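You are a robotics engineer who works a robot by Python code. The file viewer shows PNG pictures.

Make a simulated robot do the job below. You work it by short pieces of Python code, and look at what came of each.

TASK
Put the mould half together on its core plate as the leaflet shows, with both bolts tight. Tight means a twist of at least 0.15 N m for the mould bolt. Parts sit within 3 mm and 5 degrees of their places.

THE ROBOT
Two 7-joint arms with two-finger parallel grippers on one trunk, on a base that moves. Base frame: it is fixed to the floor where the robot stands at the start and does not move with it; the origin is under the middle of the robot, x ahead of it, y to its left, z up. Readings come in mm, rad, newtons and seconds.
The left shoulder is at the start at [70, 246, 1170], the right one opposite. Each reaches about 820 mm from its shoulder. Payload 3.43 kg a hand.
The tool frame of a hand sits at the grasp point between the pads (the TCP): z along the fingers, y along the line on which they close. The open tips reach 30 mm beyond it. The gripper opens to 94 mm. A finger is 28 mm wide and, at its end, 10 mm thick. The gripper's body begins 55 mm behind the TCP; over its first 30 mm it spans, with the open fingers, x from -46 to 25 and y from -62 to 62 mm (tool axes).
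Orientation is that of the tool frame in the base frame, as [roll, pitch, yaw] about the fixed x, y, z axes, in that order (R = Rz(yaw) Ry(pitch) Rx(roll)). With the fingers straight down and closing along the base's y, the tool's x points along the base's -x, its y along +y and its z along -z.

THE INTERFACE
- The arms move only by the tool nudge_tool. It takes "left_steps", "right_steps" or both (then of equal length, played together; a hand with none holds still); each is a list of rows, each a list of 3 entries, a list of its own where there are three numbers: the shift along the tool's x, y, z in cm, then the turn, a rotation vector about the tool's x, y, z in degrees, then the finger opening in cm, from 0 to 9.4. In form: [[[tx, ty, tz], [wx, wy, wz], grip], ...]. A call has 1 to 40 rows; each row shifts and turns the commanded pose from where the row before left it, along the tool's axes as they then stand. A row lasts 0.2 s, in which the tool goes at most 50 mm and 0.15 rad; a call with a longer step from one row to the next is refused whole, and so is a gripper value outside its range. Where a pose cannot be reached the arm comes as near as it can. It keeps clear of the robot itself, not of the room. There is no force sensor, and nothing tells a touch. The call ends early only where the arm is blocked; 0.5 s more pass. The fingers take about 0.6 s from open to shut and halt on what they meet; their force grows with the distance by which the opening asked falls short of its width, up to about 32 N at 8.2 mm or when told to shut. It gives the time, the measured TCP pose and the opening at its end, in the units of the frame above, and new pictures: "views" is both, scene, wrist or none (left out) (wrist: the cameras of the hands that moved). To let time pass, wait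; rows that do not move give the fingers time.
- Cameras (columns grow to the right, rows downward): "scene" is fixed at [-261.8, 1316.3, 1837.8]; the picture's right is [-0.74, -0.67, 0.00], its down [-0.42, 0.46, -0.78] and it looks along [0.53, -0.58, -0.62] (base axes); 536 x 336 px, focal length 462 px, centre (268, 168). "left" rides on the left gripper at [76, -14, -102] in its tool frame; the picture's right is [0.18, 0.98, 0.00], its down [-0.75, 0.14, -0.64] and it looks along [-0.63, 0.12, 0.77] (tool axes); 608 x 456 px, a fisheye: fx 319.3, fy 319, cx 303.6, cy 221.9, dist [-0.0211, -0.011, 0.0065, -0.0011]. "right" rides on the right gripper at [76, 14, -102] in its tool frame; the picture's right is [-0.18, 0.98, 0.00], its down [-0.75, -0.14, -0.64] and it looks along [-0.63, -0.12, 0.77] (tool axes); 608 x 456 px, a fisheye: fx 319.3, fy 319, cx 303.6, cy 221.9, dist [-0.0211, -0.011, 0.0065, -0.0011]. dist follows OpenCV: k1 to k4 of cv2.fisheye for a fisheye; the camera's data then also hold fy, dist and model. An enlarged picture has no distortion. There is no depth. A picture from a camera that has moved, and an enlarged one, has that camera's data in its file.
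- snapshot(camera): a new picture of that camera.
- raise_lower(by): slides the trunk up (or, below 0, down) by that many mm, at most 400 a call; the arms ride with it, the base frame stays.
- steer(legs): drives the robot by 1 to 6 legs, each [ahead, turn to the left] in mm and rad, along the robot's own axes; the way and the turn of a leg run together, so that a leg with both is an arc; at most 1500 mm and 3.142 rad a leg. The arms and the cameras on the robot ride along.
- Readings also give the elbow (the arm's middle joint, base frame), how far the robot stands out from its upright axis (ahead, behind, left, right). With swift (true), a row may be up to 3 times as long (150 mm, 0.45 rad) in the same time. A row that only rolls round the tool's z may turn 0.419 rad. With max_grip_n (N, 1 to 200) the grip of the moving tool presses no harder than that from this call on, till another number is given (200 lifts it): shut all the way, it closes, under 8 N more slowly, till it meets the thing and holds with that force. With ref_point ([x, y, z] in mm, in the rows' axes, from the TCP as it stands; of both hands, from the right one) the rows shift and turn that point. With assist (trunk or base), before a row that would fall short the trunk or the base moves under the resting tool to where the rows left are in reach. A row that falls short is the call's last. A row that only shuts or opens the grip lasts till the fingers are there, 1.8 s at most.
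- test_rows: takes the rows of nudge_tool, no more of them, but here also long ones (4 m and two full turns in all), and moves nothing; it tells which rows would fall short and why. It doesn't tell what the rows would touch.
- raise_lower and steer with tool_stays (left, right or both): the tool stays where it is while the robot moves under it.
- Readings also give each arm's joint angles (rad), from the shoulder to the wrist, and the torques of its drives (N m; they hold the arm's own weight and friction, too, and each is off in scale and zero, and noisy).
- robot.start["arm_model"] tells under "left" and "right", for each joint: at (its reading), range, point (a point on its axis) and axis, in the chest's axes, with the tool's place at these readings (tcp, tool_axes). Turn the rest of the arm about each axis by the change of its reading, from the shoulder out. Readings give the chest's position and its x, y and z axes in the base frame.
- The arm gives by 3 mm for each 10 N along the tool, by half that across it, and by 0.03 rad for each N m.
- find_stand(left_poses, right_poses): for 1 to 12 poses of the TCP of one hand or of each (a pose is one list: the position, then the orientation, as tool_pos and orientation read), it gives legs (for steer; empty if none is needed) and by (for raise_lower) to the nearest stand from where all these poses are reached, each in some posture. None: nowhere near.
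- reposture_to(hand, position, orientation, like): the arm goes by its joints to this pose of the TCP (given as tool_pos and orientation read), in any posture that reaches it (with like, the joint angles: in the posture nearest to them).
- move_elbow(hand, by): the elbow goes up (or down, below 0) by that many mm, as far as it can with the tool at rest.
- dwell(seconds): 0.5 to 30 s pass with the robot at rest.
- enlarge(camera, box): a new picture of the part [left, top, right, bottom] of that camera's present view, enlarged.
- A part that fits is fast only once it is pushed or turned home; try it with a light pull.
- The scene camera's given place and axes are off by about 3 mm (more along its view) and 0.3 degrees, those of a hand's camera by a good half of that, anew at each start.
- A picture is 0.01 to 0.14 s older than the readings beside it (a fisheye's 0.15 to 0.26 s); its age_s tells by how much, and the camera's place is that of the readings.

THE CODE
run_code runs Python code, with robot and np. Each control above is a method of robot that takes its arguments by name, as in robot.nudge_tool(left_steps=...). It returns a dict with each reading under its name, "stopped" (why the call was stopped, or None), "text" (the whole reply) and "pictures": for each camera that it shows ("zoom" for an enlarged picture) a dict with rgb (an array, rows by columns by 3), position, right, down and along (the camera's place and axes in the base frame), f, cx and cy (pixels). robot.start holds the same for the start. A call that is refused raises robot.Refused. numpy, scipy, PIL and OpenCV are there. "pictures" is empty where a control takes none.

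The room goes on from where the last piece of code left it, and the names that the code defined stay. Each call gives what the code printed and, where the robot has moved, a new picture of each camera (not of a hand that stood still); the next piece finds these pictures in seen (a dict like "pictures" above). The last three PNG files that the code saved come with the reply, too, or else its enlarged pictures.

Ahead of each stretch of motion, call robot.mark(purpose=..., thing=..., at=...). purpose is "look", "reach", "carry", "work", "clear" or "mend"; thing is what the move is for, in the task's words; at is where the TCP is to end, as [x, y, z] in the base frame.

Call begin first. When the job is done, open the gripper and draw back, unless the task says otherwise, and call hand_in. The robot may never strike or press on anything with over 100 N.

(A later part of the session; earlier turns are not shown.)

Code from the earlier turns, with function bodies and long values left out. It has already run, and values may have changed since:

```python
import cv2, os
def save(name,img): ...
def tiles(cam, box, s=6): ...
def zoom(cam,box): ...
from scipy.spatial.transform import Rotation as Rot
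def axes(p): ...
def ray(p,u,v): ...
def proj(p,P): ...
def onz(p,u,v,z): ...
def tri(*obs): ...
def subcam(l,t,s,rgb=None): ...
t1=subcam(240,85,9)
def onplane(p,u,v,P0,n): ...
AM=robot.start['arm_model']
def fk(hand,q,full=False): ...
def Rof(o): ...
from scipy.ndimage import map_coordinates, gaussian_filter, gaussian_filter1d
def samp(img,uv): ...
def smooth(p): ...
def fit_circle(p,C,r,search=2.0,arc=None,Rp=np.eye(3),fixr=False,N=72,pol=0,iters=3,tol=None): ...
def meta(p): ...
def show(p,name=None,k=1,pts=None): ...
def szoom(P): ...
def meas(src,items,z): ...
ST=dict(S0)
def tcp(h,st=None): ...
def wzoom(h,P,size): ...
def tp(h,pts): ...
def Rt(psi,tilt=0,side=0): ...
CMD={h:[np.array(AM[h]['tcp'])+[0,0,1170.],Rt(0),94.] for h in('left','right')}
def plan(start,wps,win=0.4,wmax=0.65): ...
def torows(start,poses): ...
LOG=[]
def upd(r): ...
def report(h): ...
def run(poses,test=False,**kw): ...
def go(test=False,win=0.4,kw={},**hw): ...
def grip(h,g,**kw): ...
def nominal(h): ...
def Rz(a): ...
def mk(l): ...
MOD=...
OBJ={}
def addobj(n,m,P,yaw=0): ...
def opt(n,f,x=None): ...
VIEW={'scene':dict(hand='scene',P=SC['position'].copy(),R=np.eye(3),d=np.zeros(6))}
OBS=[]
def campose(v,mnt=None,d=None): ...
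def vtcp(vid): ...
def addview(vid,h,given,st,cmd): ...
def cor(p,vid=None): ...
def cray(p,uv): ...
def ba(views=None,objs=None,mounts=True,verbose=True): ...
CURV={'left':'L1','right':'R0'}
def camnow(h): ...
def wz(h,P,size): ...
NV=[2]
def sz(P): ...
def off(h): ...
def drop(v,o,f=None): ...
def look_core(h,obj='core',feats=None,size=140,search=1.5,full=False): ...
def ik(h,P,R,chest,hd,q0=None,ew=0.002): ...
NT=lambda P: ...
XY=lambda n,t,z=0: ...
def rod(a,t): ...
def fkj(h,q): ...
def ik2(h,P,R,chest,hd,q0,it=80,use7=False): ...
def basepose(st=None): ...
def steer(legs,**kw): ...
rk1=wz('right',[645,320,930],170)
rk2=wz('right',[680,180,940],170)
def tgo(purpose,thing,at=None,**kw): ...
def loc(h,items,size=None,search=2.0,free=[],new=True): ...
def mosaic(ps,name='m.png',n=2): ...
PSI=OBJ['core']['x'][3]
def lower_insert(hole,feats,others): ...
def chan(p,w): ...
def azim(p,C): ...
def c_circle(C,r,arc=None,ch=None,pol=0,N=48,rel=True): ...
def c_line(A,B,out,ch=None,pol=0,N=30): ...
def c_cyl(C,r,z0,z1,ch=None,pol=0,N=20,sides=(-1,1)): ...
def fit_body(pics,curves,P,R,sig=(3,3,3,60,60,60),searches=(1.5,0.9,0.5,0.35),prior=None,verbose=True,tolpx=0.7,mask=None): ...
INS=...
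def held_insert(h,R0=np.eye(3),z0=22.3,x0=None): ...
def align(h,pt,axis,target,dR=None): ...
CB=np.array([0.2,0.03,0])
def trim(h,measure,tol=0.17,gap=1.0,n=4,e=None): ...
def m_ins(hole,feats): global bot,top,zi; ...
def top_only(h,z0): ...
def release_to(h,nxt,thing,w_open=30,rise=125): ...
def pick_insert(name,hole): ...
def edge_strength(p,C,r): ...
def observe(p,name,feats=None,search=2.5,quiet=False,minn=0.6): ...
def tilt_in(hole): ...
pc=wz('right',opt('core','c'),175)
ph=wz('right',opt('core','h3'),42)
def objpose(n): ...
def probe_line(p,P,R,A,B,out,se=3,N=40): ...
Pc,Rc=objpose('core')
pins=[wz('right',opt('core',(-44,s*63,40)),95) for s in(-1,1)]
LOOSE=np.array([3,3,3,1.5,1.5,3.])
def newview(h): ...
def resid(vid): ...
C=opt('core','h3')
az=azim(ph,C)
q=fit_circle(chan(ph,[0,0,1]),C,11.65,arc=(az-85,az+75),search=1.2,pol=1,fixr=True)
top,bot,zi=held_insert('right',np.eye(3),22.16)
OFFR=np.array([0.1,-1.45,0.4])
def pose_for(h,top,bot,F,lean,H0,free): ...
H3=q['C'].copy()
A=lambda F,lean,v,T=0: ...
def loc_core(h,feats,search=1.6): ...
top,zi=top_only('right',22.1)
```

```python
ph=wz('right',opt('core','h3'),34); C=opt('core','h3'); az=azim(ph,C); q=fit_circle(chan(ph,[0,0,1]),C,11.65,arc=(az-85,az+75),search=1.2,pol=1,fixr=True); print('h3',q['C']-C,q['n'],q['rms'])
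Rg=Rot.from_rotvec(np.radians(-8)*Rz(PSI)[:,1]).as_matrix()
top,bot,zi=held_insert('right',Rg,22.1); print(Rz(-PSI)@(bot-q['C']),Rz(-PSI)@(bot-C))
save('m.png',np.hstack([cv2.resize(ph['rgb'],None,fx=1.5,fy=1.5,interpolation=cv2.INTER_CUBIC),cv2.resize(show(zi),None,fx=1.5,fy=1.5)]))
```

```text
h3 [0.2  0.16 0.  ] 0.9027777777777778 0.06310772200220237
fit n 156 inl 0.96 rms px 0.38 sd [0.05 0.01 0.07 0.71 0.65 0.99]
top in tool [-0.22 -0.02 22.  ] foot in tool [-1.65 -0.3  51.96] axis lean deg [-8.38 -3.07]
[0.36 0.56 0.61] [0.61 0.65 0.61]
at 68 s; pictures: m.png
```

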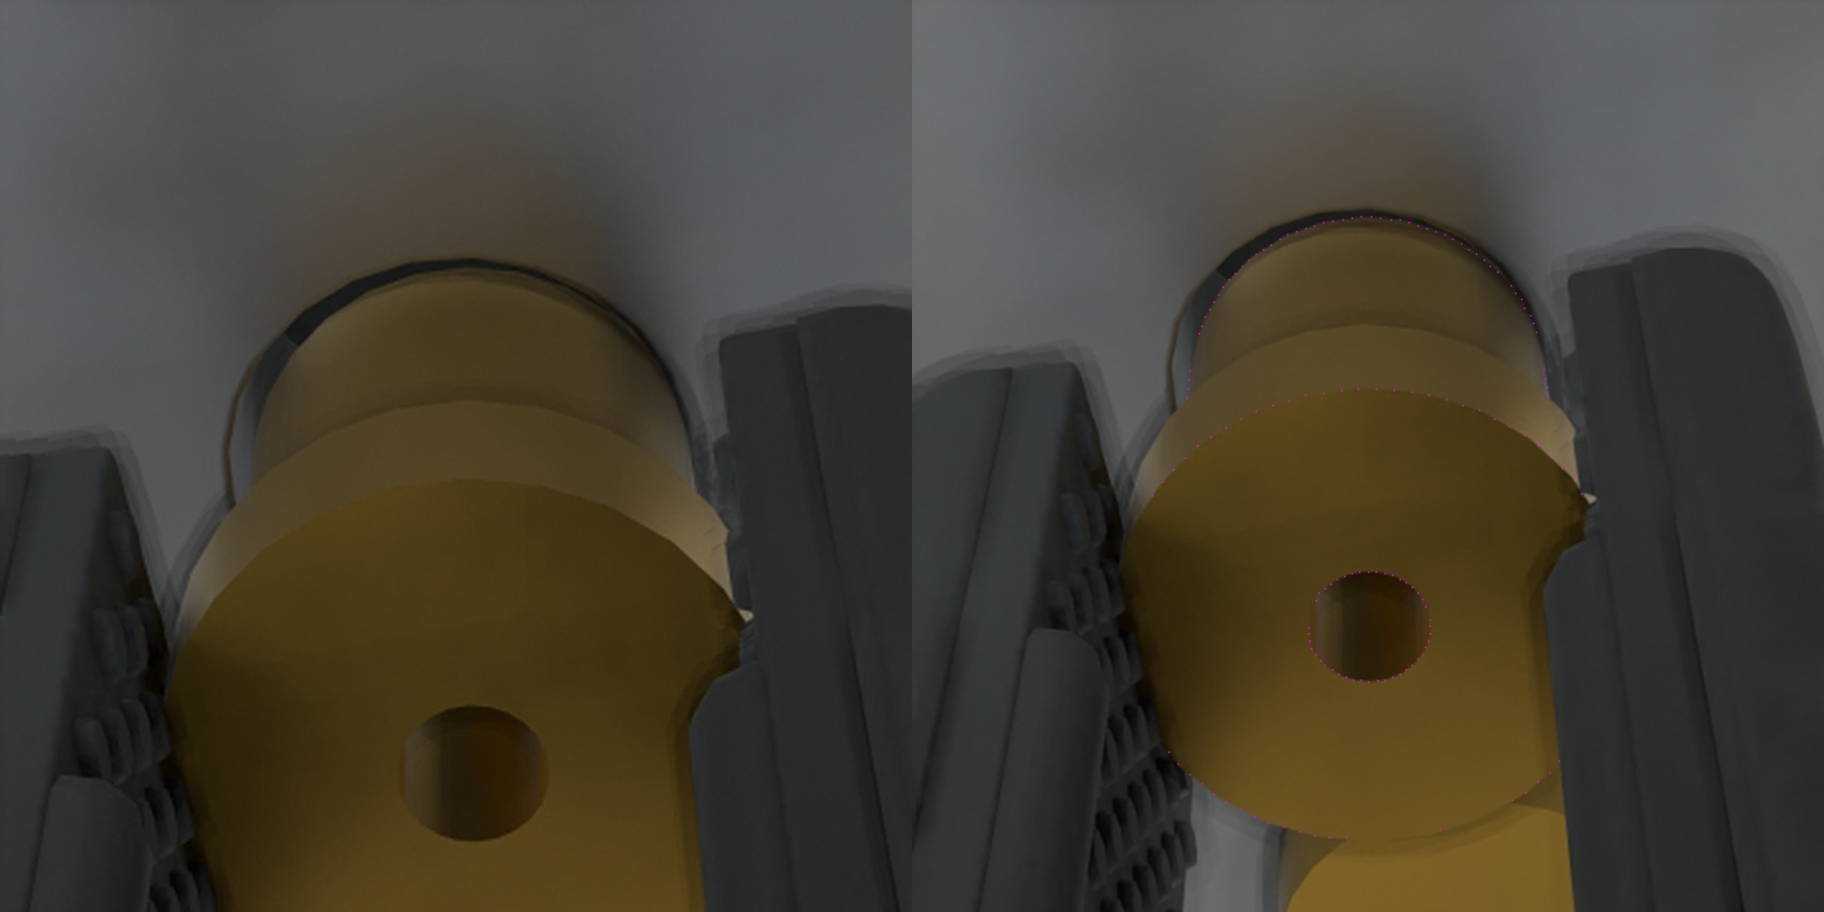

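```python
P0=CMD['right'][0]; Rc=Rz(PSI)
go(right=[(P0+Rc@[0,-0.3,1.4],None,None,5),(P0+Rc@[-0.2,-1.3,1.2],None,None,3),(P0+Rc@[-0.2,-1.3,-0.3],None,None,4)],win=0.2)
ps=loc_core('right',['h2','br','bl'])
top,zi=top_only('right',22.0); print(Rc.T@(top-opt('core','h3')-CB)); show(zi,'m.png',k=1.5);
```

```text
right tcp [506.6 170.4 961.3] cmd [506.61 170.8  962.22] d [-0.01 -0.4  -0.92] drot [ 0.01  0.09 -0.  ] w 24.4 
  q [1.892, 0.571, 1.258, 2.375, 1.143, 1.47, -2.337] elbow [443.7, -160.3, 1243.9] tq [11.67, -0.27, 6.79, -1.22, -0.13, -0.02, 0.02] chest [219.2, 283.3, 1170.1] t 70.0
cost 1.1 n 12 rms mm 0.041 bad []
 view R33 [0.02 0.32 0.86 0.14 0.25 0.92] true-cmd [-0.04 -0.15  0.93] [0.03 0.11 0.06]
[('core', 'h2', [-0.11, 0.04]), ('core', 'br', [0.03, -0.01]), ('core', 'bl', [0.01, -0.01])]
[-5.2  -0.3  27.83]
at 70 s; pictures: scene, right, m.png
```

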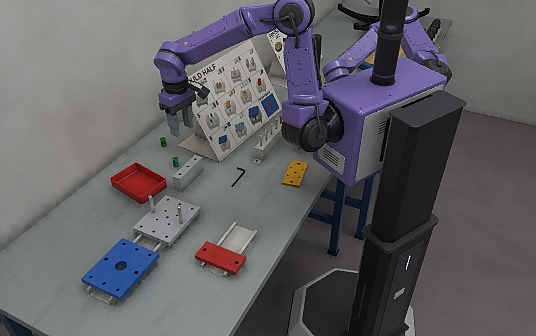

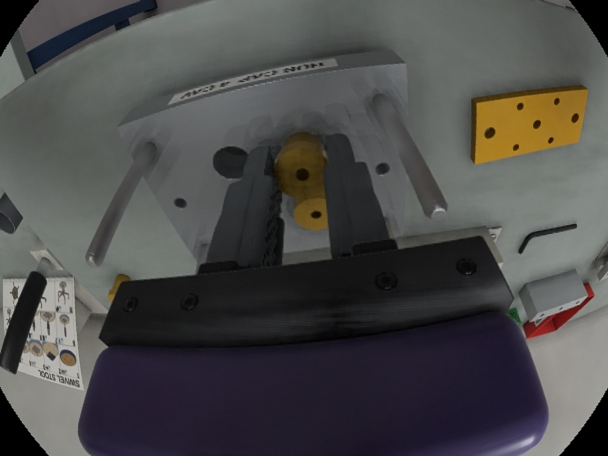

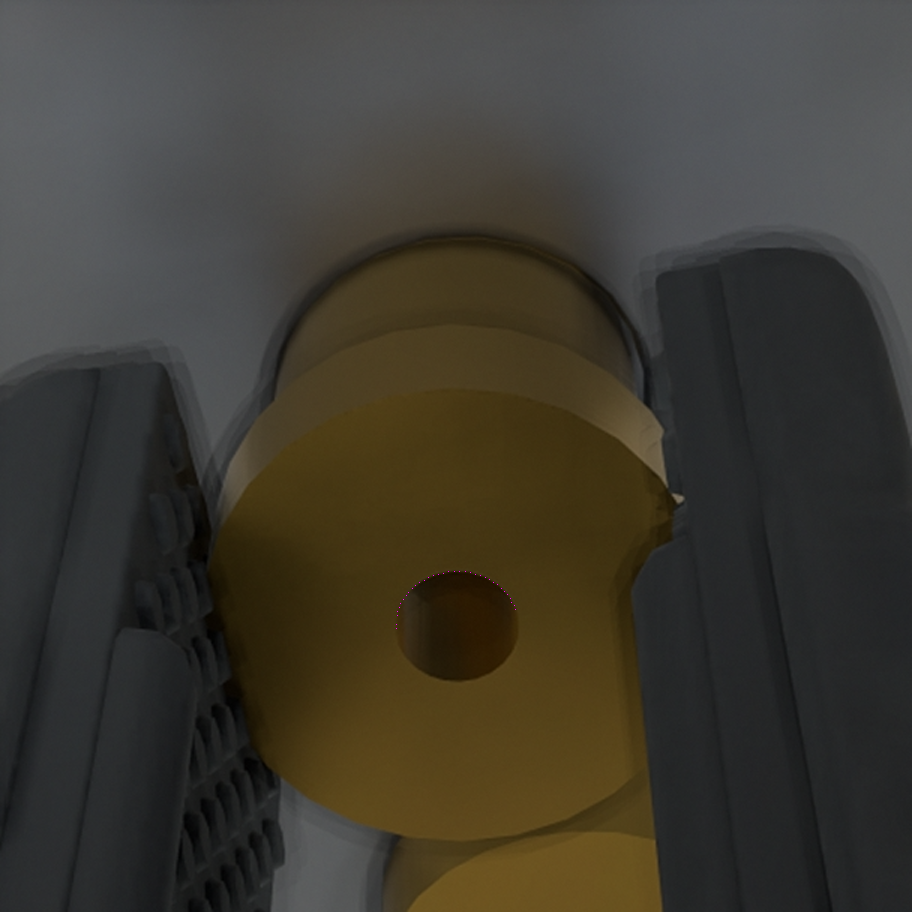

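```python
H3=opt('core','h3')+CB; bot=H3+Rz(PSI)@[0.1,0,-1.75]; print(np.linalg.norm(top-bot))
A=lambda F,lean,v,T=0:(*pose_for('right',top,bot,F,lean,H3,np.array([0.1,-0.9,0.6])),None,v,T)
go(right=[A((0,0,-3.0),-3,8,0.6),A((0,0,-4.5),0,8,0.4),A((0,0,-9),0,12)],win=0.2)
ps=loc_core('right',['h2','br','bl'])
top,zi=top_only('right',22.0); e=H3+[0,0,8]-top; print(Rc.T@e); show(zi,'m.png');
```

```text
30.048584046603747
right tcp [514.  174.2 956.4] cmd [514.89 174.88 955.8 ] d [-0.89 -0.68  0.6 ] drot [-0.09 -0.02  0.1 ] w 24.4 
  q [1.871, 0.478, 1.255, 2.22, 1.293, 1.553, -2.485] elbow [462.1, -136.2, 1239.0] tq [12.71, -0.1, 7.4, -1.41, -0.05, -0.1, 0.0] chest [219.2, 283.2, 1170.1] t 71.9
cost 0.3 n 10 rms mm 0.003 bad []
 view R34 [-0.01  0.53  1.33 -0.1  -0.04  0.72] true-cmd [-0.54 -0.4   2.49] [-0.04 -0.03  0.1 ]
[('core', 'br', [-0.01, 0.0]), ('core', 'bl', [0.01, 0.0])]
[  0.03  -0.59 -14.9 ]
at 72 s; pictures: scene, right, m.png
```

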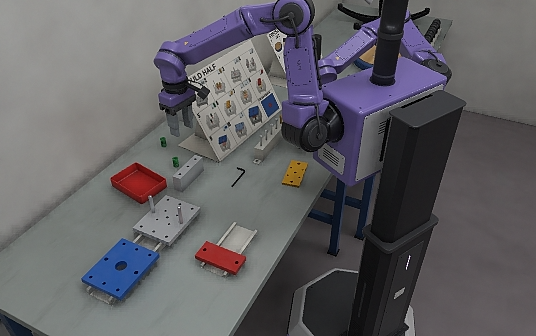

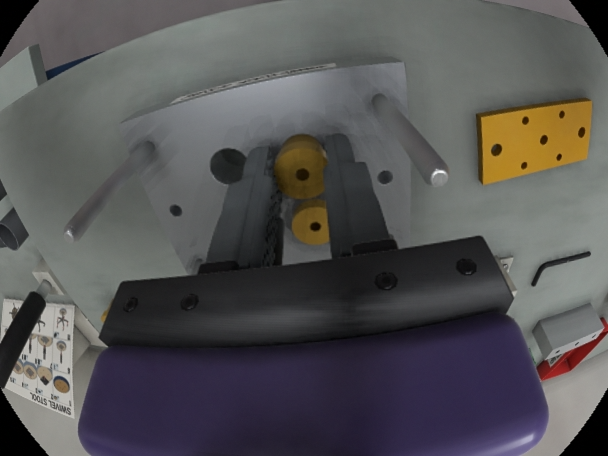

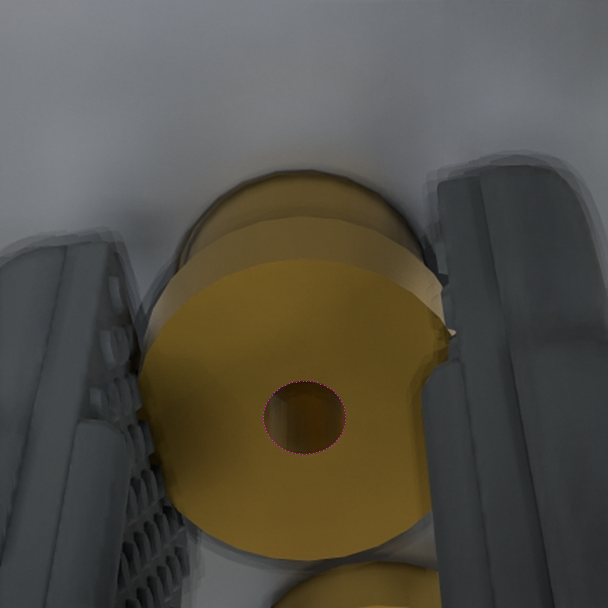

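```python
P0=CMD['right'][0]
robot.mark(purpose='carry',thing='core insert',at=(P0-[0,0,13]).tolist())
go(right=[(P0+[0.1,-0.4,-13],None,None,25)])
ps=loc_core('right',['h2','br','bl']); top,zi=top_only('right',22.0); e=H3+[0,0,8]-top; print(Rc.T@e)
assert e[2]>-3
Cc=opt('insC','c')-np.array([0.5,-1.1,0])
print('rack end',NT([700,105,0]),NT(Cc))
release_to('right',[([640,60,1085],Rt(2),42,230),(Cc+[-10,8,150],Rt(-15),42,200),(Cc+[0,0,100],None,42,200),(Cc+[0,0,55],None,42,120),(Cc+[0,0,47],None,42,30)],'core insert',w_open=33,rise=115)
newview('right'); zi=wz('right',opt('insC','c')-[0,0,10],55); Pb,Rb=fit_body([zi],INS+[c_circle((0,0,0),13.43,arc=(55,125),N=15),c_circle((0,0,0),13.43,arc=(-125,-55),N=15)],opt('insC','c'),np.eye(3),sig=(3,3,3,2,2,1),searches=(3,1.5,.8,.4)); print(Pb,opt('insC','c'),off('right')); show(zi,'m.png');
```

```text
right tcp [514.2 174.5 946.7] cmd [514.99 174.48 942.8 ] d [-0.79  0.02  3.9 ] drot [-0.09 -0.2  -0.01] w 24.4 
  q [1.852, 0.473, 1.232, 2.217, 1.269, 1.531, -2.47] elbow [463.7, -136.4, 1236.9] tq [11.27, 0.3, 5.92, -0.63, -0.06, -0.25, -0.01] chest [218.6, 283.3, 1170.2] t 73.1
cost 0.2 n 10 rms mm 0.004 bad []
 view R35 [-0.14 -0.01 -0.89  0.12  0.04 -0.72] true-cmd [-0.44 -0.6   2.42] [-0.05 -0.16 -0.02]
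[('core', 'br', [0.01, -0.0]), ('core', 'bl', [-0.01, -0.0])]
[-0.02  0.06 -1.83]
rack end [702.72 -84.9 ] [ 715.61 -214.56]
21 rows: every row is in reach
right tcp [747.4 -15.2 938.9] cmd [746.9  -16.56 938.23] d [0.5  1.36 0.67] drot [ 0.09 -0.02 -0.05] w 41.9 
  q [1.768, 0.555, 1.159, 1.379, 1.346, 1.553, -2.805] elbow [452.7, -157.5, 1207.7] tq [18.5, -0.52, 7.93, -1.65, -0.08, -0.14, 0.0] chest [218.5, 283.9, 1171.7] t 78.0
fit n 194 inl 0.98 rms px 0.24 sd [0.03 0.02 0.07 0.61 0.62 1.  ]
[746.89 -16.66 891.24] [747.4  -17.66 891.23] [1.14 0.59 1.04]
at 78 s; pictures: scene, right, m.png
```

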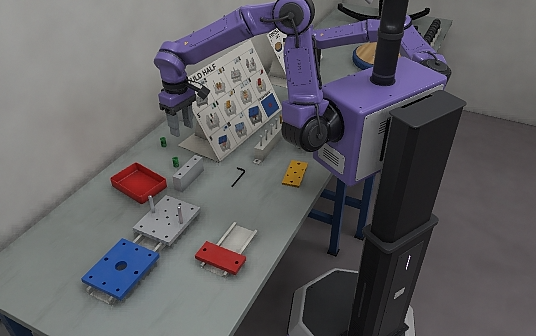

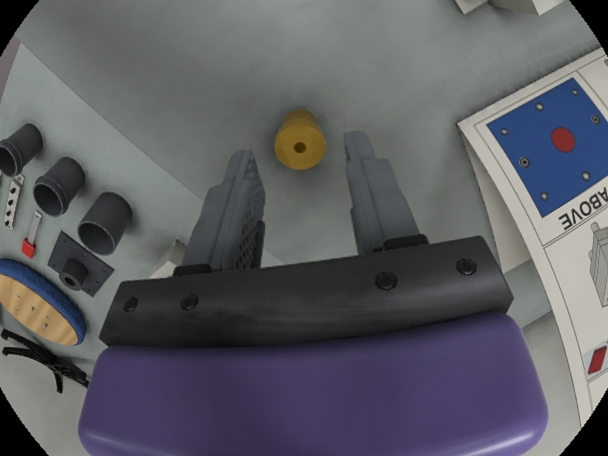

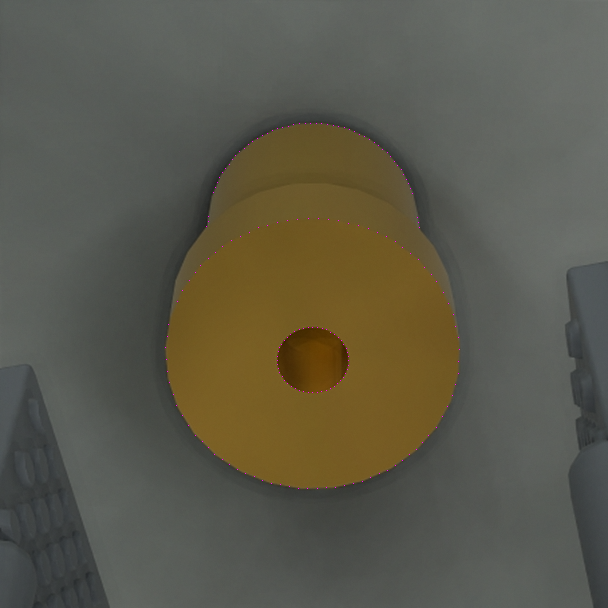

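```python
h='right'; tgt=Pb+[0,0,23.2]-off(h)
robot.mark(purpose='reach',thing='core insert',at=tgt.tolist())
go(right=[(tgt+[0,0,12],None,38,60),(tgt,None,35,40),(None,None,18,50,0.4),(None,None,18,50,0.3)])
assert 23<ST['right_width']<28
Rh=Rt(PSI,7.5); foot=opt('core',(-21+1.4,-20-1.0,3.0))+CB; hov=foot-Rh@[0,0,53]-np.array([0.1,-1.6,0.5]); P0=CMD[h][0]; ey=Rz(PSI)[:,1]
tgo('carry','core insert',at=hov-[0,0,25],right=[(P0+[0,0,40],None,None,150),(P0+[-30,10,150],Rt(-5,2),None,230),(np.r_[(hov-ey*12)[:2],1070],Rt(PSI,5),None,220),(hov-ey*5+[0,0,65],Rt(PSI,6.5),None,150),(hov-ey*1.5+[0,0,8],Rh,None,120),(hov,None,None,25)])
ps=loc_core('right',['br','bl'])
Rg=Rot.from_rotvec(np.radians(-7.5)*ey).as_matrix()
top,bot,zi=held_insert('right',Rg,23); H2=opt('core','h2')+CB; print(Rc.T@(bot-H2))
ph=wz('right',opt('core','h2'),40); C=opt('core','h2'); az=azim(ph,C); q=fit_circle(chan(ph,[0,0,1]),C,11.65,arc=(az-80,az+75),search=1.2,pol=1,fixr=True); print('h2',q['C']-C,q['n'],q['rms'])
p3=wz('right',opt('core',(-21,20,8)),45);p1=wz('right',opt('core',(21,-20,8)),45)
mosaic([zi,ph,p3,p1])
```

```text
right tcp [745.2 -17.4 914.4] cmd [745.75 -17.25 913.4 ] d [-0.55 -0.15  1.  ] drot [ 0.1   0.03 -0.05] w 26.0 
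  q [1.723, 0.55, 1.15, 1.367, 1.339, 1.506, -2.786] elbow [455.6, -154.6, 1199.2] tq [18.94, -0.77, 7.93, -1.74, -0.06, -0.1, -0.03] chest [218.5, 283.9, 1171.7] t 80.5
17 rows: every row is in reach
right tcp [521.1 132.9 968.3] cmd [520.84 134.43 968.49] d [ 0.26 -1.53 -0.19] drot [0.21 0.19 0.28] w 18.5 
  q [1.929, 0.719, 1.215, 2.402, 1.129, 1.466, -2.459] elbow [412.0, -189.3, 1244.3] tq [11.37, -0.1, 6.69, -0.8, -0.22, -0.22, 0.0] chest [218.5, 283.8, 1171.5] t 84.3
cost 0.1 n 8 rms mm 0.0 bad []
 view R37 [ 0.88  0.14  0.61  0.02 -0.01 -0.08] true-cmd [ 1.03 -1.64  0.46] [0.17 0.2  0.18]
[('core', 'bl', [-0.0, -0.0])]
fit n 56 inl 0.38 rms px 0.8 sd [ 0.31  0.08  0.41 11.33  8.74  1.09]
top in tool [-0.85  2.4  23.19] foot in tool [ 4.42  2.6  52.72] axis lean deg [2.82 0.3 ]
[-2.28  1.48  2.67]
h2 [0.34 0.01 0.  ] 0.9444444444444444 0.10685115499241127
at 84 s; pictures: scene, right, m.png
```

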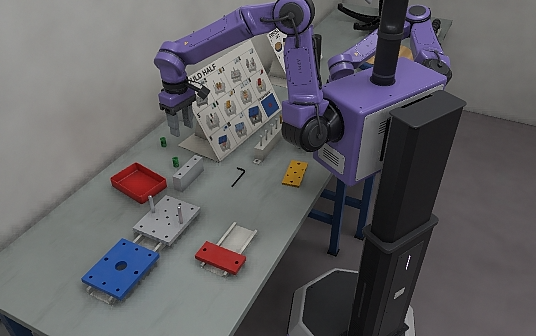

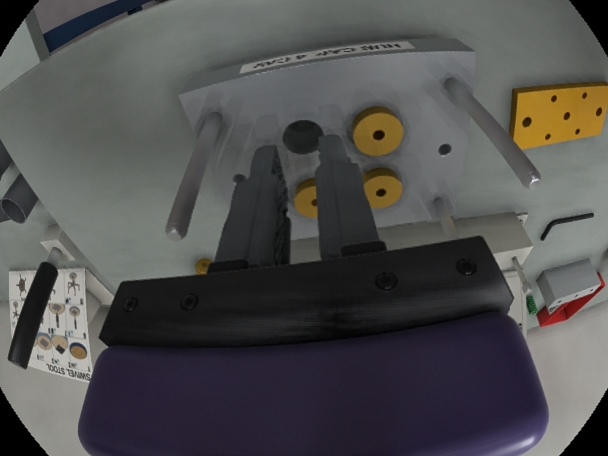

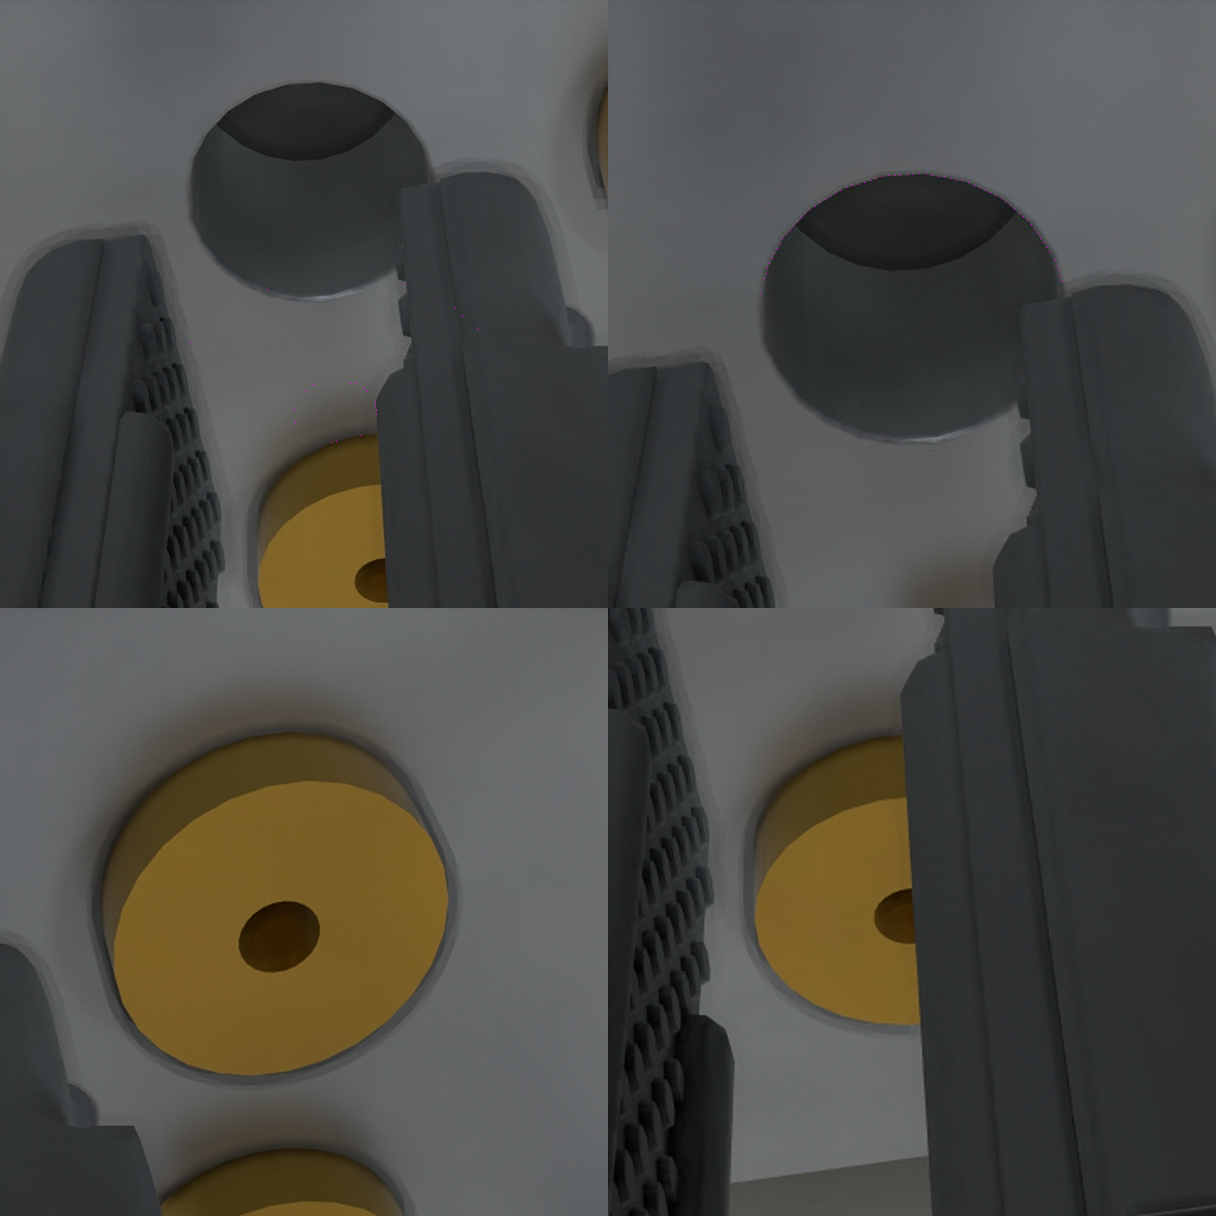

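```python
p=wz('right',opt('insC','c')-[0,0,15],110); 
show(p,'m.png',k=1.5,pts=[opt('insC','c'),opt('insC','c')-[0,0,30]]);
for l in LOG[-3:]: print(l['right_width'],l['stopped'],l['clock'])
```

```text
41.9 None 78.0
26.0 None 80.5
18.5 None 84.3
at 84 s; pictures: m.png
```

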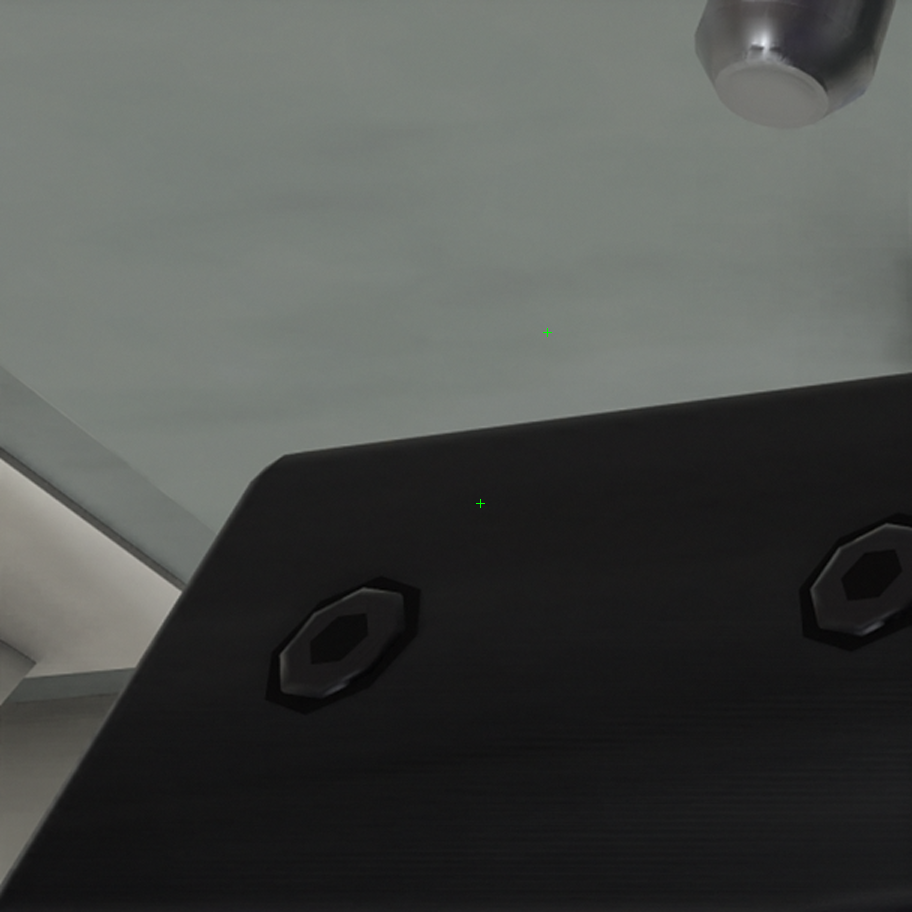

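```python
p=cor(zoom('right',[165,225,245,305]),CURV['right'])
c=camnow('right'); print([onz(c,203,266,z) for z in(862,875,891)])
save('m.png',cv2.resize(p['rgb'],None,fx=1.5,fy=1.5))
```

```text
[array([730.94,  52.31, 862.  ]), array([711.62,  56.56, 875.  ]), array([687.84,  61.8 , 891.  ])]
at 84 s; pictures: m.png
```

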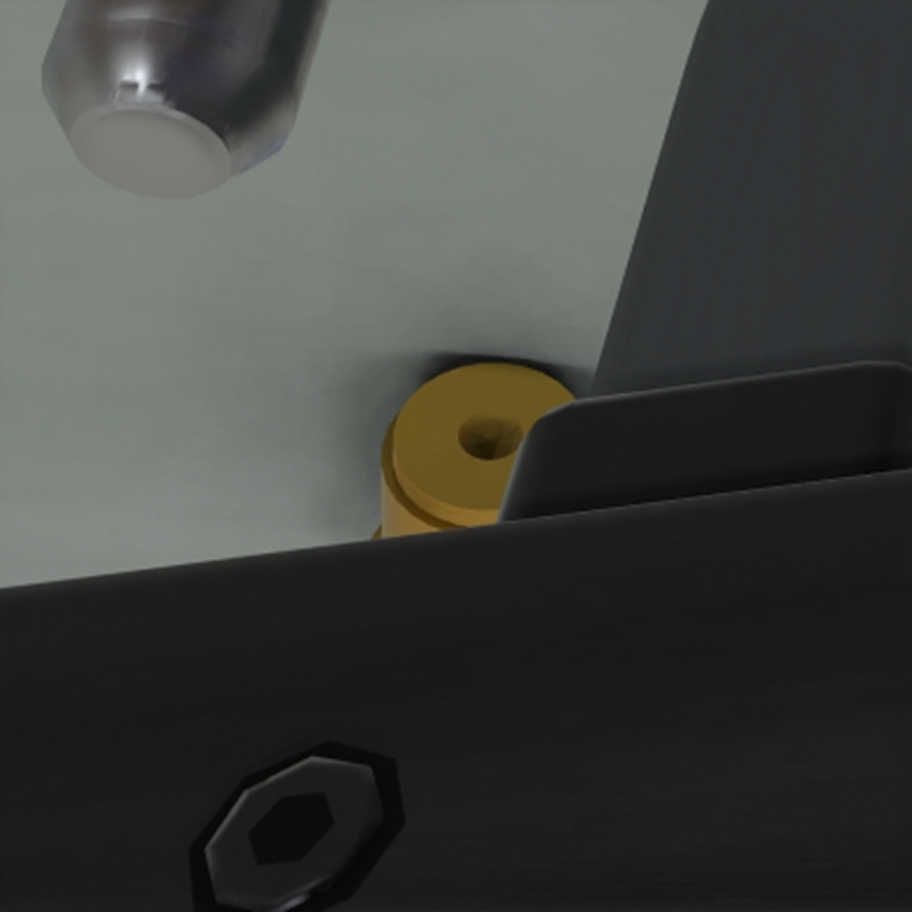

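```python
P0=CMD['right'][0]
tgo('mend','core insert',at=[725,55,895],right=[(P0+[-4,0,85],Rt(PSI,4),44,200),([640,85,1060],Rt(5,-5),46,220),([735,45,1000],Rt(-5,-15),46,180)])
newview('right'); p=wz('right',[725,55,875],150); p2=wz('right',[725,55,875],70); mosaic([p,p2])
```

```text
11 rows: right hand would fall short: row 9, 10, 11 (row 9: joint 7 at its end (1 is at the shoulder); short by 29.0 mm and 0.052 rad; another posture of the arm reaches the last pose; with assist the robot looks for a place from which the rows are in reach)
Traceback (most recent call last):
  File "code60", line 3, in <module>
    tgo('mend','core insert',at=[725,55,895],right=[(P0+[-4,0,85],Rt(PSI,4),44,200),([640,85,1060],Rt(5,-5),46,220),([735,45,1000],Rt(-5,-15),46,180)])
    ~~~^^^^^^^^^^^^^^^^^^^^^^^^^^^^^^^^^^^^^^^^^^^^^^^^^^^^^^^^^^^^^^^^^^^^^^^^^^^^^^^^^^^^^^^^^^^^^^^^^^^^^^^^^^^^^^^^^^^^^^^^^^^^^^^^^^^^^^^^^^^^^^^^
  File "code27", line 5, in tgo
    assert 'every row is in reach' in r['text'], 'not reachable'
           ^^^^^^^^^^^^^^^^^^^^^^^^^^^^^^^^^^^^
AssertionError: not reachable
at 84 s; pictures: scene
```

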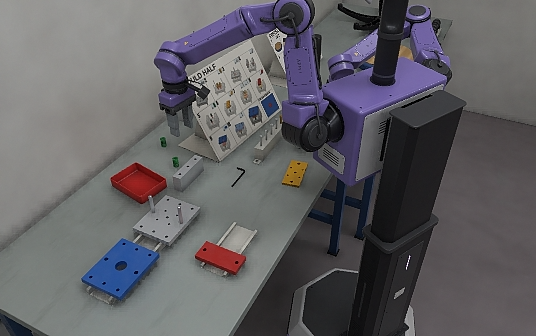

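```python
p=cor(zoom('right',[185,245,225,285]),CURV['right'])
pz=cor(zoom('right',[165,225,245,305]),CURV['right'])
C0=onz(pz,492/1.5,437/1.5,872.2); print(C0)
best=[]
for az in(-40,-20,0,20):
    R0=Rz(az)@Rot.from_euler('y',90-6.4,degrees=True).as_matrix()
    cur=[c_circle((0,0,0),3.27),c_circle((0,0,0),9.9,arc=(0,360),N=70)]
    p['ov']=[]; Pb,Rb=fit_body([p],cur,C0,R0,sig=(2,2,2,300,300,1),searches=(2,1.2,.8,.5))
    print(az,Pb,Rb[:,2],np.degrees(np.arctan2(Rb[1,2],Rb[0,2])))
show(p,'m.png',k=1.5);
chest,hd=basepose()
def scan(h,P,R,n=30,seed=None):
    rng=np.random.default_rng(1); out=[]; q0=np.array(seed or ST[h+'_joint angles'])
    for k in range(n):
        q=q0+rng.normal(0,0.5,7); Rc_=Rz(hd);Pl=Rc_.T@(np.array(P,float)-chest);Rl_=Rc_.T@R;rg=np.array(AM[h]['range']);lo,hi=rg[:,0].copy(),rg[:,1].copy();lo[6],hi[6]=-9,9
        for it in range(60):
            p_,r,pts,J=fkj(h,q);e=np.r_[(Pl-p_)/300,Rot.from_matrix(Rl_@r.T).as_rotvec()];nn=np.linalg.norm(e)
            if nn<1e-4:break
            q=np.clip(q+J.T@np.linalg.solve(J@J.T+1e-4*np.eye(6),e*min(1,.3/nn)),lo,hi)
        if nn<1e-3: out.append((q,chest+Rc_@pts[3]))
    out.sort(key=lambda a:a[1][2]); return out
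for psi,tl in((-10,-30),(-10,-15),(-30,-30),(170,30)):
    o=scan('right',[748,50,895],Rt(psi,tl)); print(psi,tl,len(o))
    for q,el in o[::max(len(o)//4,1)]: print('  ',q,el.round())
```

```text
[714.48  58.39 872.2 ]
fit n 97 inl 0.74 rms px 0.64 sd [0.99 0.22 0.67 3.93 8.58 9.49]
-40 [714.21  58.62 873.29] [ 0.99 -0.12 -0.05] -7.059950048661569
fit n 104 inl 0.81 rms px 0.45 sd [1.06 0.23 0.72 1.91 6.6  7.1 ]
-20 [717.8   57.61 869.79] [ 0.99 -0.1   0.09] -5.582898423503913
fit n 104 inl 0.81 rms px 0.49 sd [1.08 0.24 0.73 1.27 6.75 7.21]
0 [717.25  57.72 870.16] [ 0.99 -0.1   0.1 ] -5.5967351112176225
fit n 104 inl 0.81 rms px 0.45 sd [1.06 0.23 0.72 1.55 6.81 7.07]
20 [717.81  57.61 869.78] [ 0.99 -0.1   0.09] -5.546841183029784
-10 -30 29
   [ 1.37  0.01  1.62  0.46  0.71  2.43 -3.66] [ 513.  -11. 1116.]
   [ 1.51 -0.02  1.04  0.46  1.43  2.23 -3.56] [ 518.   -6. 1140.]
   [ 1.54 -0.04  0.9   0.46  1.59  2.19 -3.56] [ 519.   -3. 1145.]
   [ 1.56 -0.06  0.79  0.46  1.71  2.16 -3.56] [ 519.    0. 1148.]
   [ 1.62 -0.32 -0.34  0.46  2.85  2.12 -3.77] [ 521.   45. 1159.]
-10 -15 30
   [ 1.24  0.28  1.87  1.02  0.56  2.23 -3.28] [ 485.  -85. 1088.]
   [ 1.56  0.28  1.28  1.02  1.3   1.84 -3.08] [ 497.  -88. 1159.]
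   [ 1.65  0.24  1.1   1.02  1.51  1.74 -3.06] [ 501.  -80. 1181.]
   [ 1.72  0.21  0.96  1.02  1.68  1.66 -3.06] [ 503.  -72. 1196.]
   [ 1.83  0.1   0.69  1.02  2.02  1.53 -3.1 ] [ 507.  -47. 1224.]
-30 -30 30
   [ 1.33  0.16  1.74  0.65  0.85  2.3  -3.18] [ 502.  -53. 1106.]
   [ 1.51  0.14  1.2   0.65  1.5   2.07 -3.1 ] [ 509.  -51. 1143.]
   [ 1.56  0.12  1.05  0.65  1.68  2.02 -3.1 ] [ 511.  -46. 1153.]
   [ 1.59  0.1   0.93  0.65  1.81  1.98 -3.1 ] [ 513.  -42. 1160.]
   [ 1.67  0.02  0.63  0.65  0.23 -1.91 -5.06] [ 516.  -27. 1176.]
170 30 28
   [ 1.23 -0.04  2.23  0.46 -0.16  2.73 -0.79] [ 509.   -1. 1092.]
   [ 1.52 -0.03  1.    0.46  1.47  2.22 -6.7 ] [ 518.   -5. 1141.]
   [ 1.54 -0.04  0.92  0.46  1.57  2.19 -6.7 ] [ 519.   -3. 1144.]
   [ 1.57 -0.07  0.74  0.46  1.77  2.15 -6.71] [ 520.    2. 1150.]
at 84 s; pictures: m.png
```

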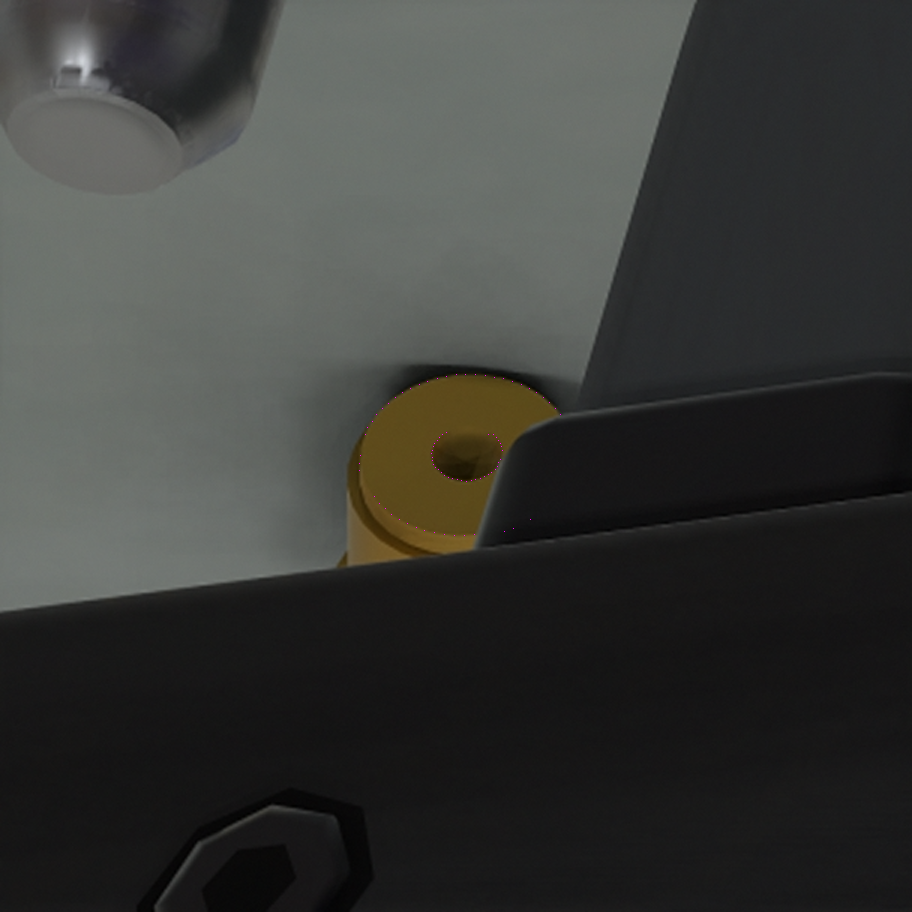

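```python
ZT=859.4
t1c=cor(dict(t1),'scene'); cor(rk1);cor(rk2); rk1['vid']=rk2['vid']='R7'
RK={}
for n,o in dict(p1=[(t1c,189,459),(rk1,416,880-608)],p2=[(t1c,237,405),(rk1,297,965-608)],p3=[(t1c,283,355),(rk1,189,1038-608)],p4=[(t1c,328,306),(rk2,1144-608,793-608)],
  br=[(t1c,371,275),(rk2,1021-608,863-608)],b1=[(t1c,413,186),(rk2,912-608,977-608)],b1f=[(t1c,410,299),(rk2,912-608,880-608)],b2f=[(t1c,451,254),(rk2,819-608,948-608)],p1f=[(t1c,191,548),(rk1,366,851-608)],
  ca=[(t1c,206,583),(rk1,408,769-608)],cb=[(t1c,131,566),(rk1,440,851-608)],cc=[(t1c,502,245),(rk2,742-608,946-608)]).items():
    P,e=tri(*o); RK[n]=P; print(n,P,NT(P),e)
print('b2',onz(rk2,809-608,1048-608,RK['b1'][2]),'tab',onz(rk2,722-608,920-608,ZT+3))
for P,psi,tl in(([750,54,895],-186,20),([665,-40,900],-150,-52),([665,-40,900],-120,-52),([665,-40,900],-186,-52),([680,-35,912],-162,0),(opt('core',(-21,-20,50)),-162,7)):
    o=scan('right',P,Rt(psi,tl),n=16,seed=[1.8,.6,1.2,1.8,1.3,1.5,0]); print(psi,tl,len(o))
    for q,el in o[::max(len(o)//3,1)]: print('  ',q,el.round())
```

```text
p1 [629.2  371.52 949.32] [705.34 190.85] [0.18 0.18]
p2 [640.07 332.86 949.95] [705.54 150.69] [0.02 0.02]
p3 [650.48 294.42 949.63] [705.35 110.86] [0.18 0.18]
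p4 [661.5  255.62 949.53] [705.66  70.53] [0.15 0.15]
br [671.98 217.13 941.86] [705.53  30.63] [0.15 0.15]
b1 [682.76 178.61 962.14] [705.67  -9.36] [0.05 0.05]
b1f [682.41 178.73 907.9 ] [705.37  -9.15] [0.25 0.25]
b2f [692.86 140.08 908.05] [705.16 -49.18] [0.07 0.07]
p1f [629.2  371.25 908.04] [705.27 190.58] [0.02 0.02]
ca [608.38 385.96 909.81] [689.1  210.31] [0.48 0.48]
cb [639.22 394.83 907.68] [721.2  210.65] [0.56 0.56]
cc [683.86 116.1  905.11] [690.11 -69.92] [0.41 0.41]
b2 [693.48 140.19 962.14] tab [692.64  97.16 862.4 ]
-186 20 16
   [ 1.36  0.2   1.66  0.86  0.77  2.21 -0.24] [ 500.  -64. 1113.]
   [ 1.59  0.16  1.15  0.86  1.42  1.92 -0.12] [ 509.  -57. 1164.]
   [ 1.67  0.11  0.94  0.86  1.68  1.82 -0.12] [ 512.  -46. 1184.]
   [ 1.78  0.01  0.64  0.86  2.04  1.7  -0.16] [ 515.  -23. 1207.]
-150 -52 16
   [ 0.34  1.22  2.45  2.08  1.02  0.64 -0.25] [ 230. -244. 1068.]
   [1.62 1.3  1.04 2.08 1.03 0.28 0.21] [ 270. -260. 1162.]
   [1.8  1.26 0.84 2.08 0.96 0.23 0.34] [ 278. -259. 1177.]
   [1.9  1.23 0.73 2.08 0.88 0.19 0.48] [ 284. -258. 1187.]
-120 -52 16
   [ 0.43  1.06  2.52  1.79  1.53  1.13 -1.35] [ 260. -229. 1039.]
   [ 1.43  1.22  1.3   1.79  2.2   0.74 -1.51] [ 292. -255. 1146.]
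   [ 1.61  1.19  1.08  1.79  2.33  0.7  -1.57] [ 300. -255. 1163.]
   [ 1.79  1.15  0.86  1.79  2.51  0.65 -1.68] [ 310. -252. 1183.]
-186 -52 16
   [ 0.57  1.14  2.12  2.24 -0.1   1.16  0.85] [ 261. -239. 1059.]
   [ 1.55  1.15  1.07  2.24 -0.08  1.07  1.29] [ 310. -251. 1154.]
   [ 1.77  1.08  0.83  2.24 -0.09  1.05  1.43] [ 327. -247. 1183.]
   [ 1.9   1.02  0.69  2.24 -0.1   1.03  1.54] [ 339. -240. 1204.]
-162 0 16
   [ 1.25  0.82  1.78  1.69  0.74  1.91 -0.31] [ 391. -206. 1109.]
   [ 1.77  0.78  1.13  1.69  1.24  1.49 -0.11] [ 407. -202. 1203.]
   [ 1.93  0.7   0.91  1.69  1.44  1.33 -0.07] [ 414. -188. 1238.]
   [ 2.14  0.51  0.59  1.69  1.81  1.08 -0.09] [ 428. -149. 1292.]
-162 7 16
   [1.32 0.63 1.73 2.2  0.75 2.2  0.24] [ 435. -171. 1115.]
   [1.82 0.61 1.29 2.2  1.25 1.69 0.48] [ 440. -167. 1225.]
   [2.04 0.53 1.09 2.2  1.47 1.46 0.52] [ 436. -148. 1279.]
   [2.32 0.36 0.86 2.2  1.82 1.16 0.5 ] [ 424. -100. 1348.]
at 84 s; pictures: none, as the robot has not moved
```

```python
P0=CMD['right'][0]; Rp=Rt(-186,20); head=np.array([744.5,55,872.8]); Pg=head-Rp@[0,0,21]
tgo('mend','core insert',at=Pg,right=[(P0+[-4,0,80],Rt(5,4),44,200),([590,95,1075],Rt(-60,0),46,220),([670,55,1050],Rt(-130,5),46,220),(Pg-Rp@[0,0,90],Rp,46,180),(Pg-Rp@[0,0,40],None,46,100)])
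newview('right'); p=wz('right',[730,56,872],130); p2=wz('right',[730,56,872],55); mosaic([p,p2])
```

```text
33 rows: every row is in reach
right tcp [766.3  52.1 930.5] cmd [765.25  52.82 930.12] d [ 1.05 -0.72  0.38] drot [ 0.2   0.03 -0.2 ] w 45.5 
  q [1.613, 0.124, 1.21, 0.754, 1.328, 2.058, -0.232] elbow [514.4, -44.8, 1173.2] tq [20.77, 0.14, 5.76, -2.05, 0.07, 0.08, 0.0] chest [218.2, 283.6, 1168.8] t 91.2
at 91 s; pictures: scene, right, m.png
```

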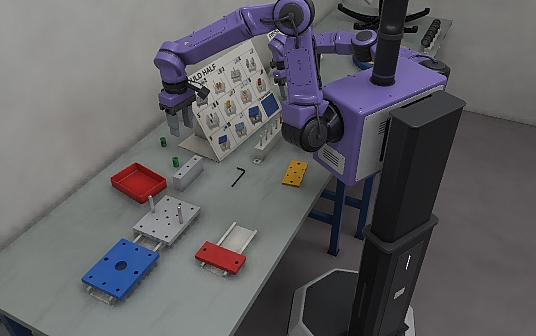

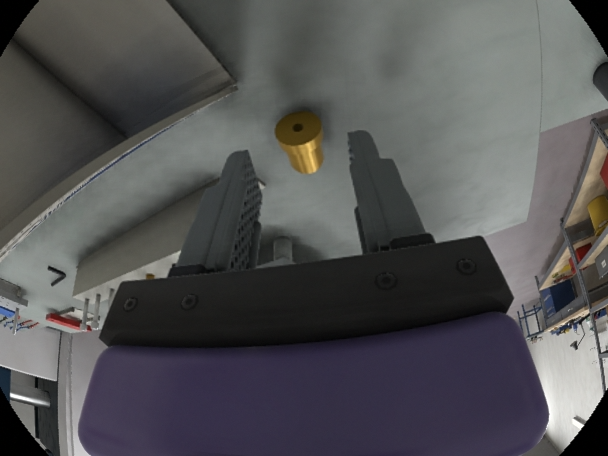

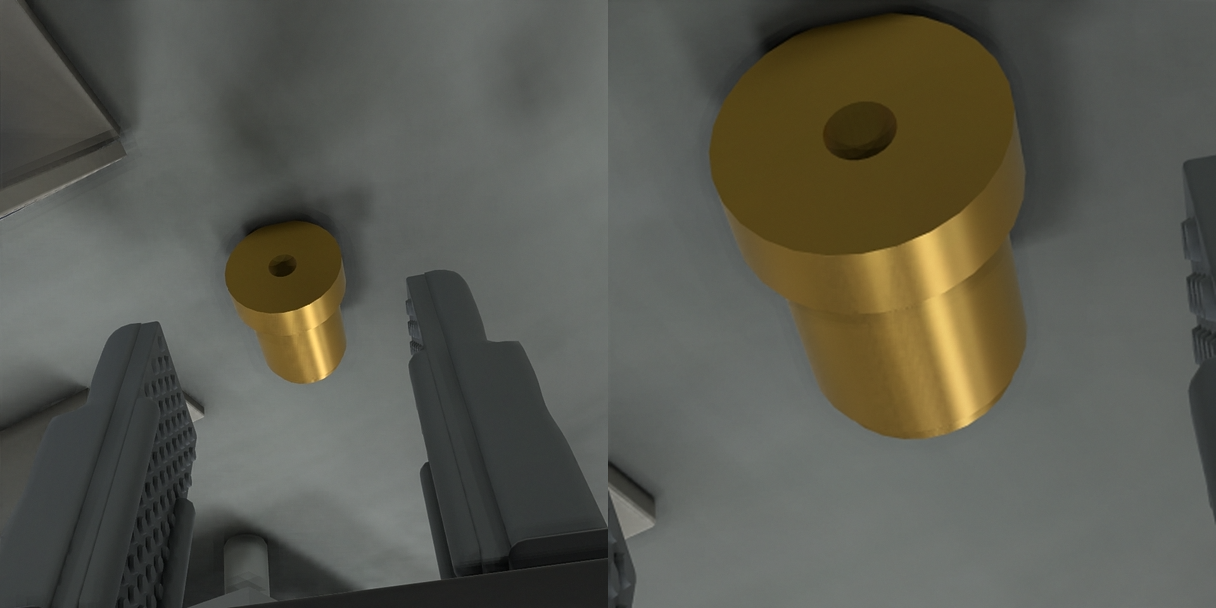

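```python
R0=Rz(-6)@Rot.from_euler('y',90-6,degrees=True).as_matrix()
C0=onz(p2,860-608,130,873.2)
cur=[c_circle((0,0,0),3.27),c_circle((0,0,0),13.43,N=70),c_circle((0,0,-8),13.43,arc=(-60,60)),c_cyl((0,0),10.9,-28,-16,N=10)]
Pb,Rb=fit_body([p2],cur,C0,R0,sig=(3,3,3,200,200,1),searches=(2.5,1.5,.8,.5)); print(C0,Pb,Rb[:,2],np.degrees(np.arctan2(Rb[1,2],Rb[0,2])),np.degrees(np.arcsin(Rb[2,2])))
show(p2,'m.png',k=1.5)
head=Pb-4*Rb[:,2]; az=np.degrees(np.arctan2(Rb[1,2],Rb[0,2])); Rp=Rt(az-180,20); Pg=head-Rp@[4,0,21.4]-off('right'); print(Pg,(Pg+off('right')+Rp@[14,0,30])[2],head)
```

```text
fit n 186 inl 0.94 rms px 0.33 sd [0.07 0.02 0.08 1.01 1.57 0.81]
[754.67  53.63 873.2 ] [750.41  54.66 868.55] [ 0.99 -0.09  0.07] -5.4610692414709145 3.735021842711731
[749.03  56.12 889.44] 856.7835697255039 [746.44  55.04 868.29]
at 91 s; pictures: m.png
```

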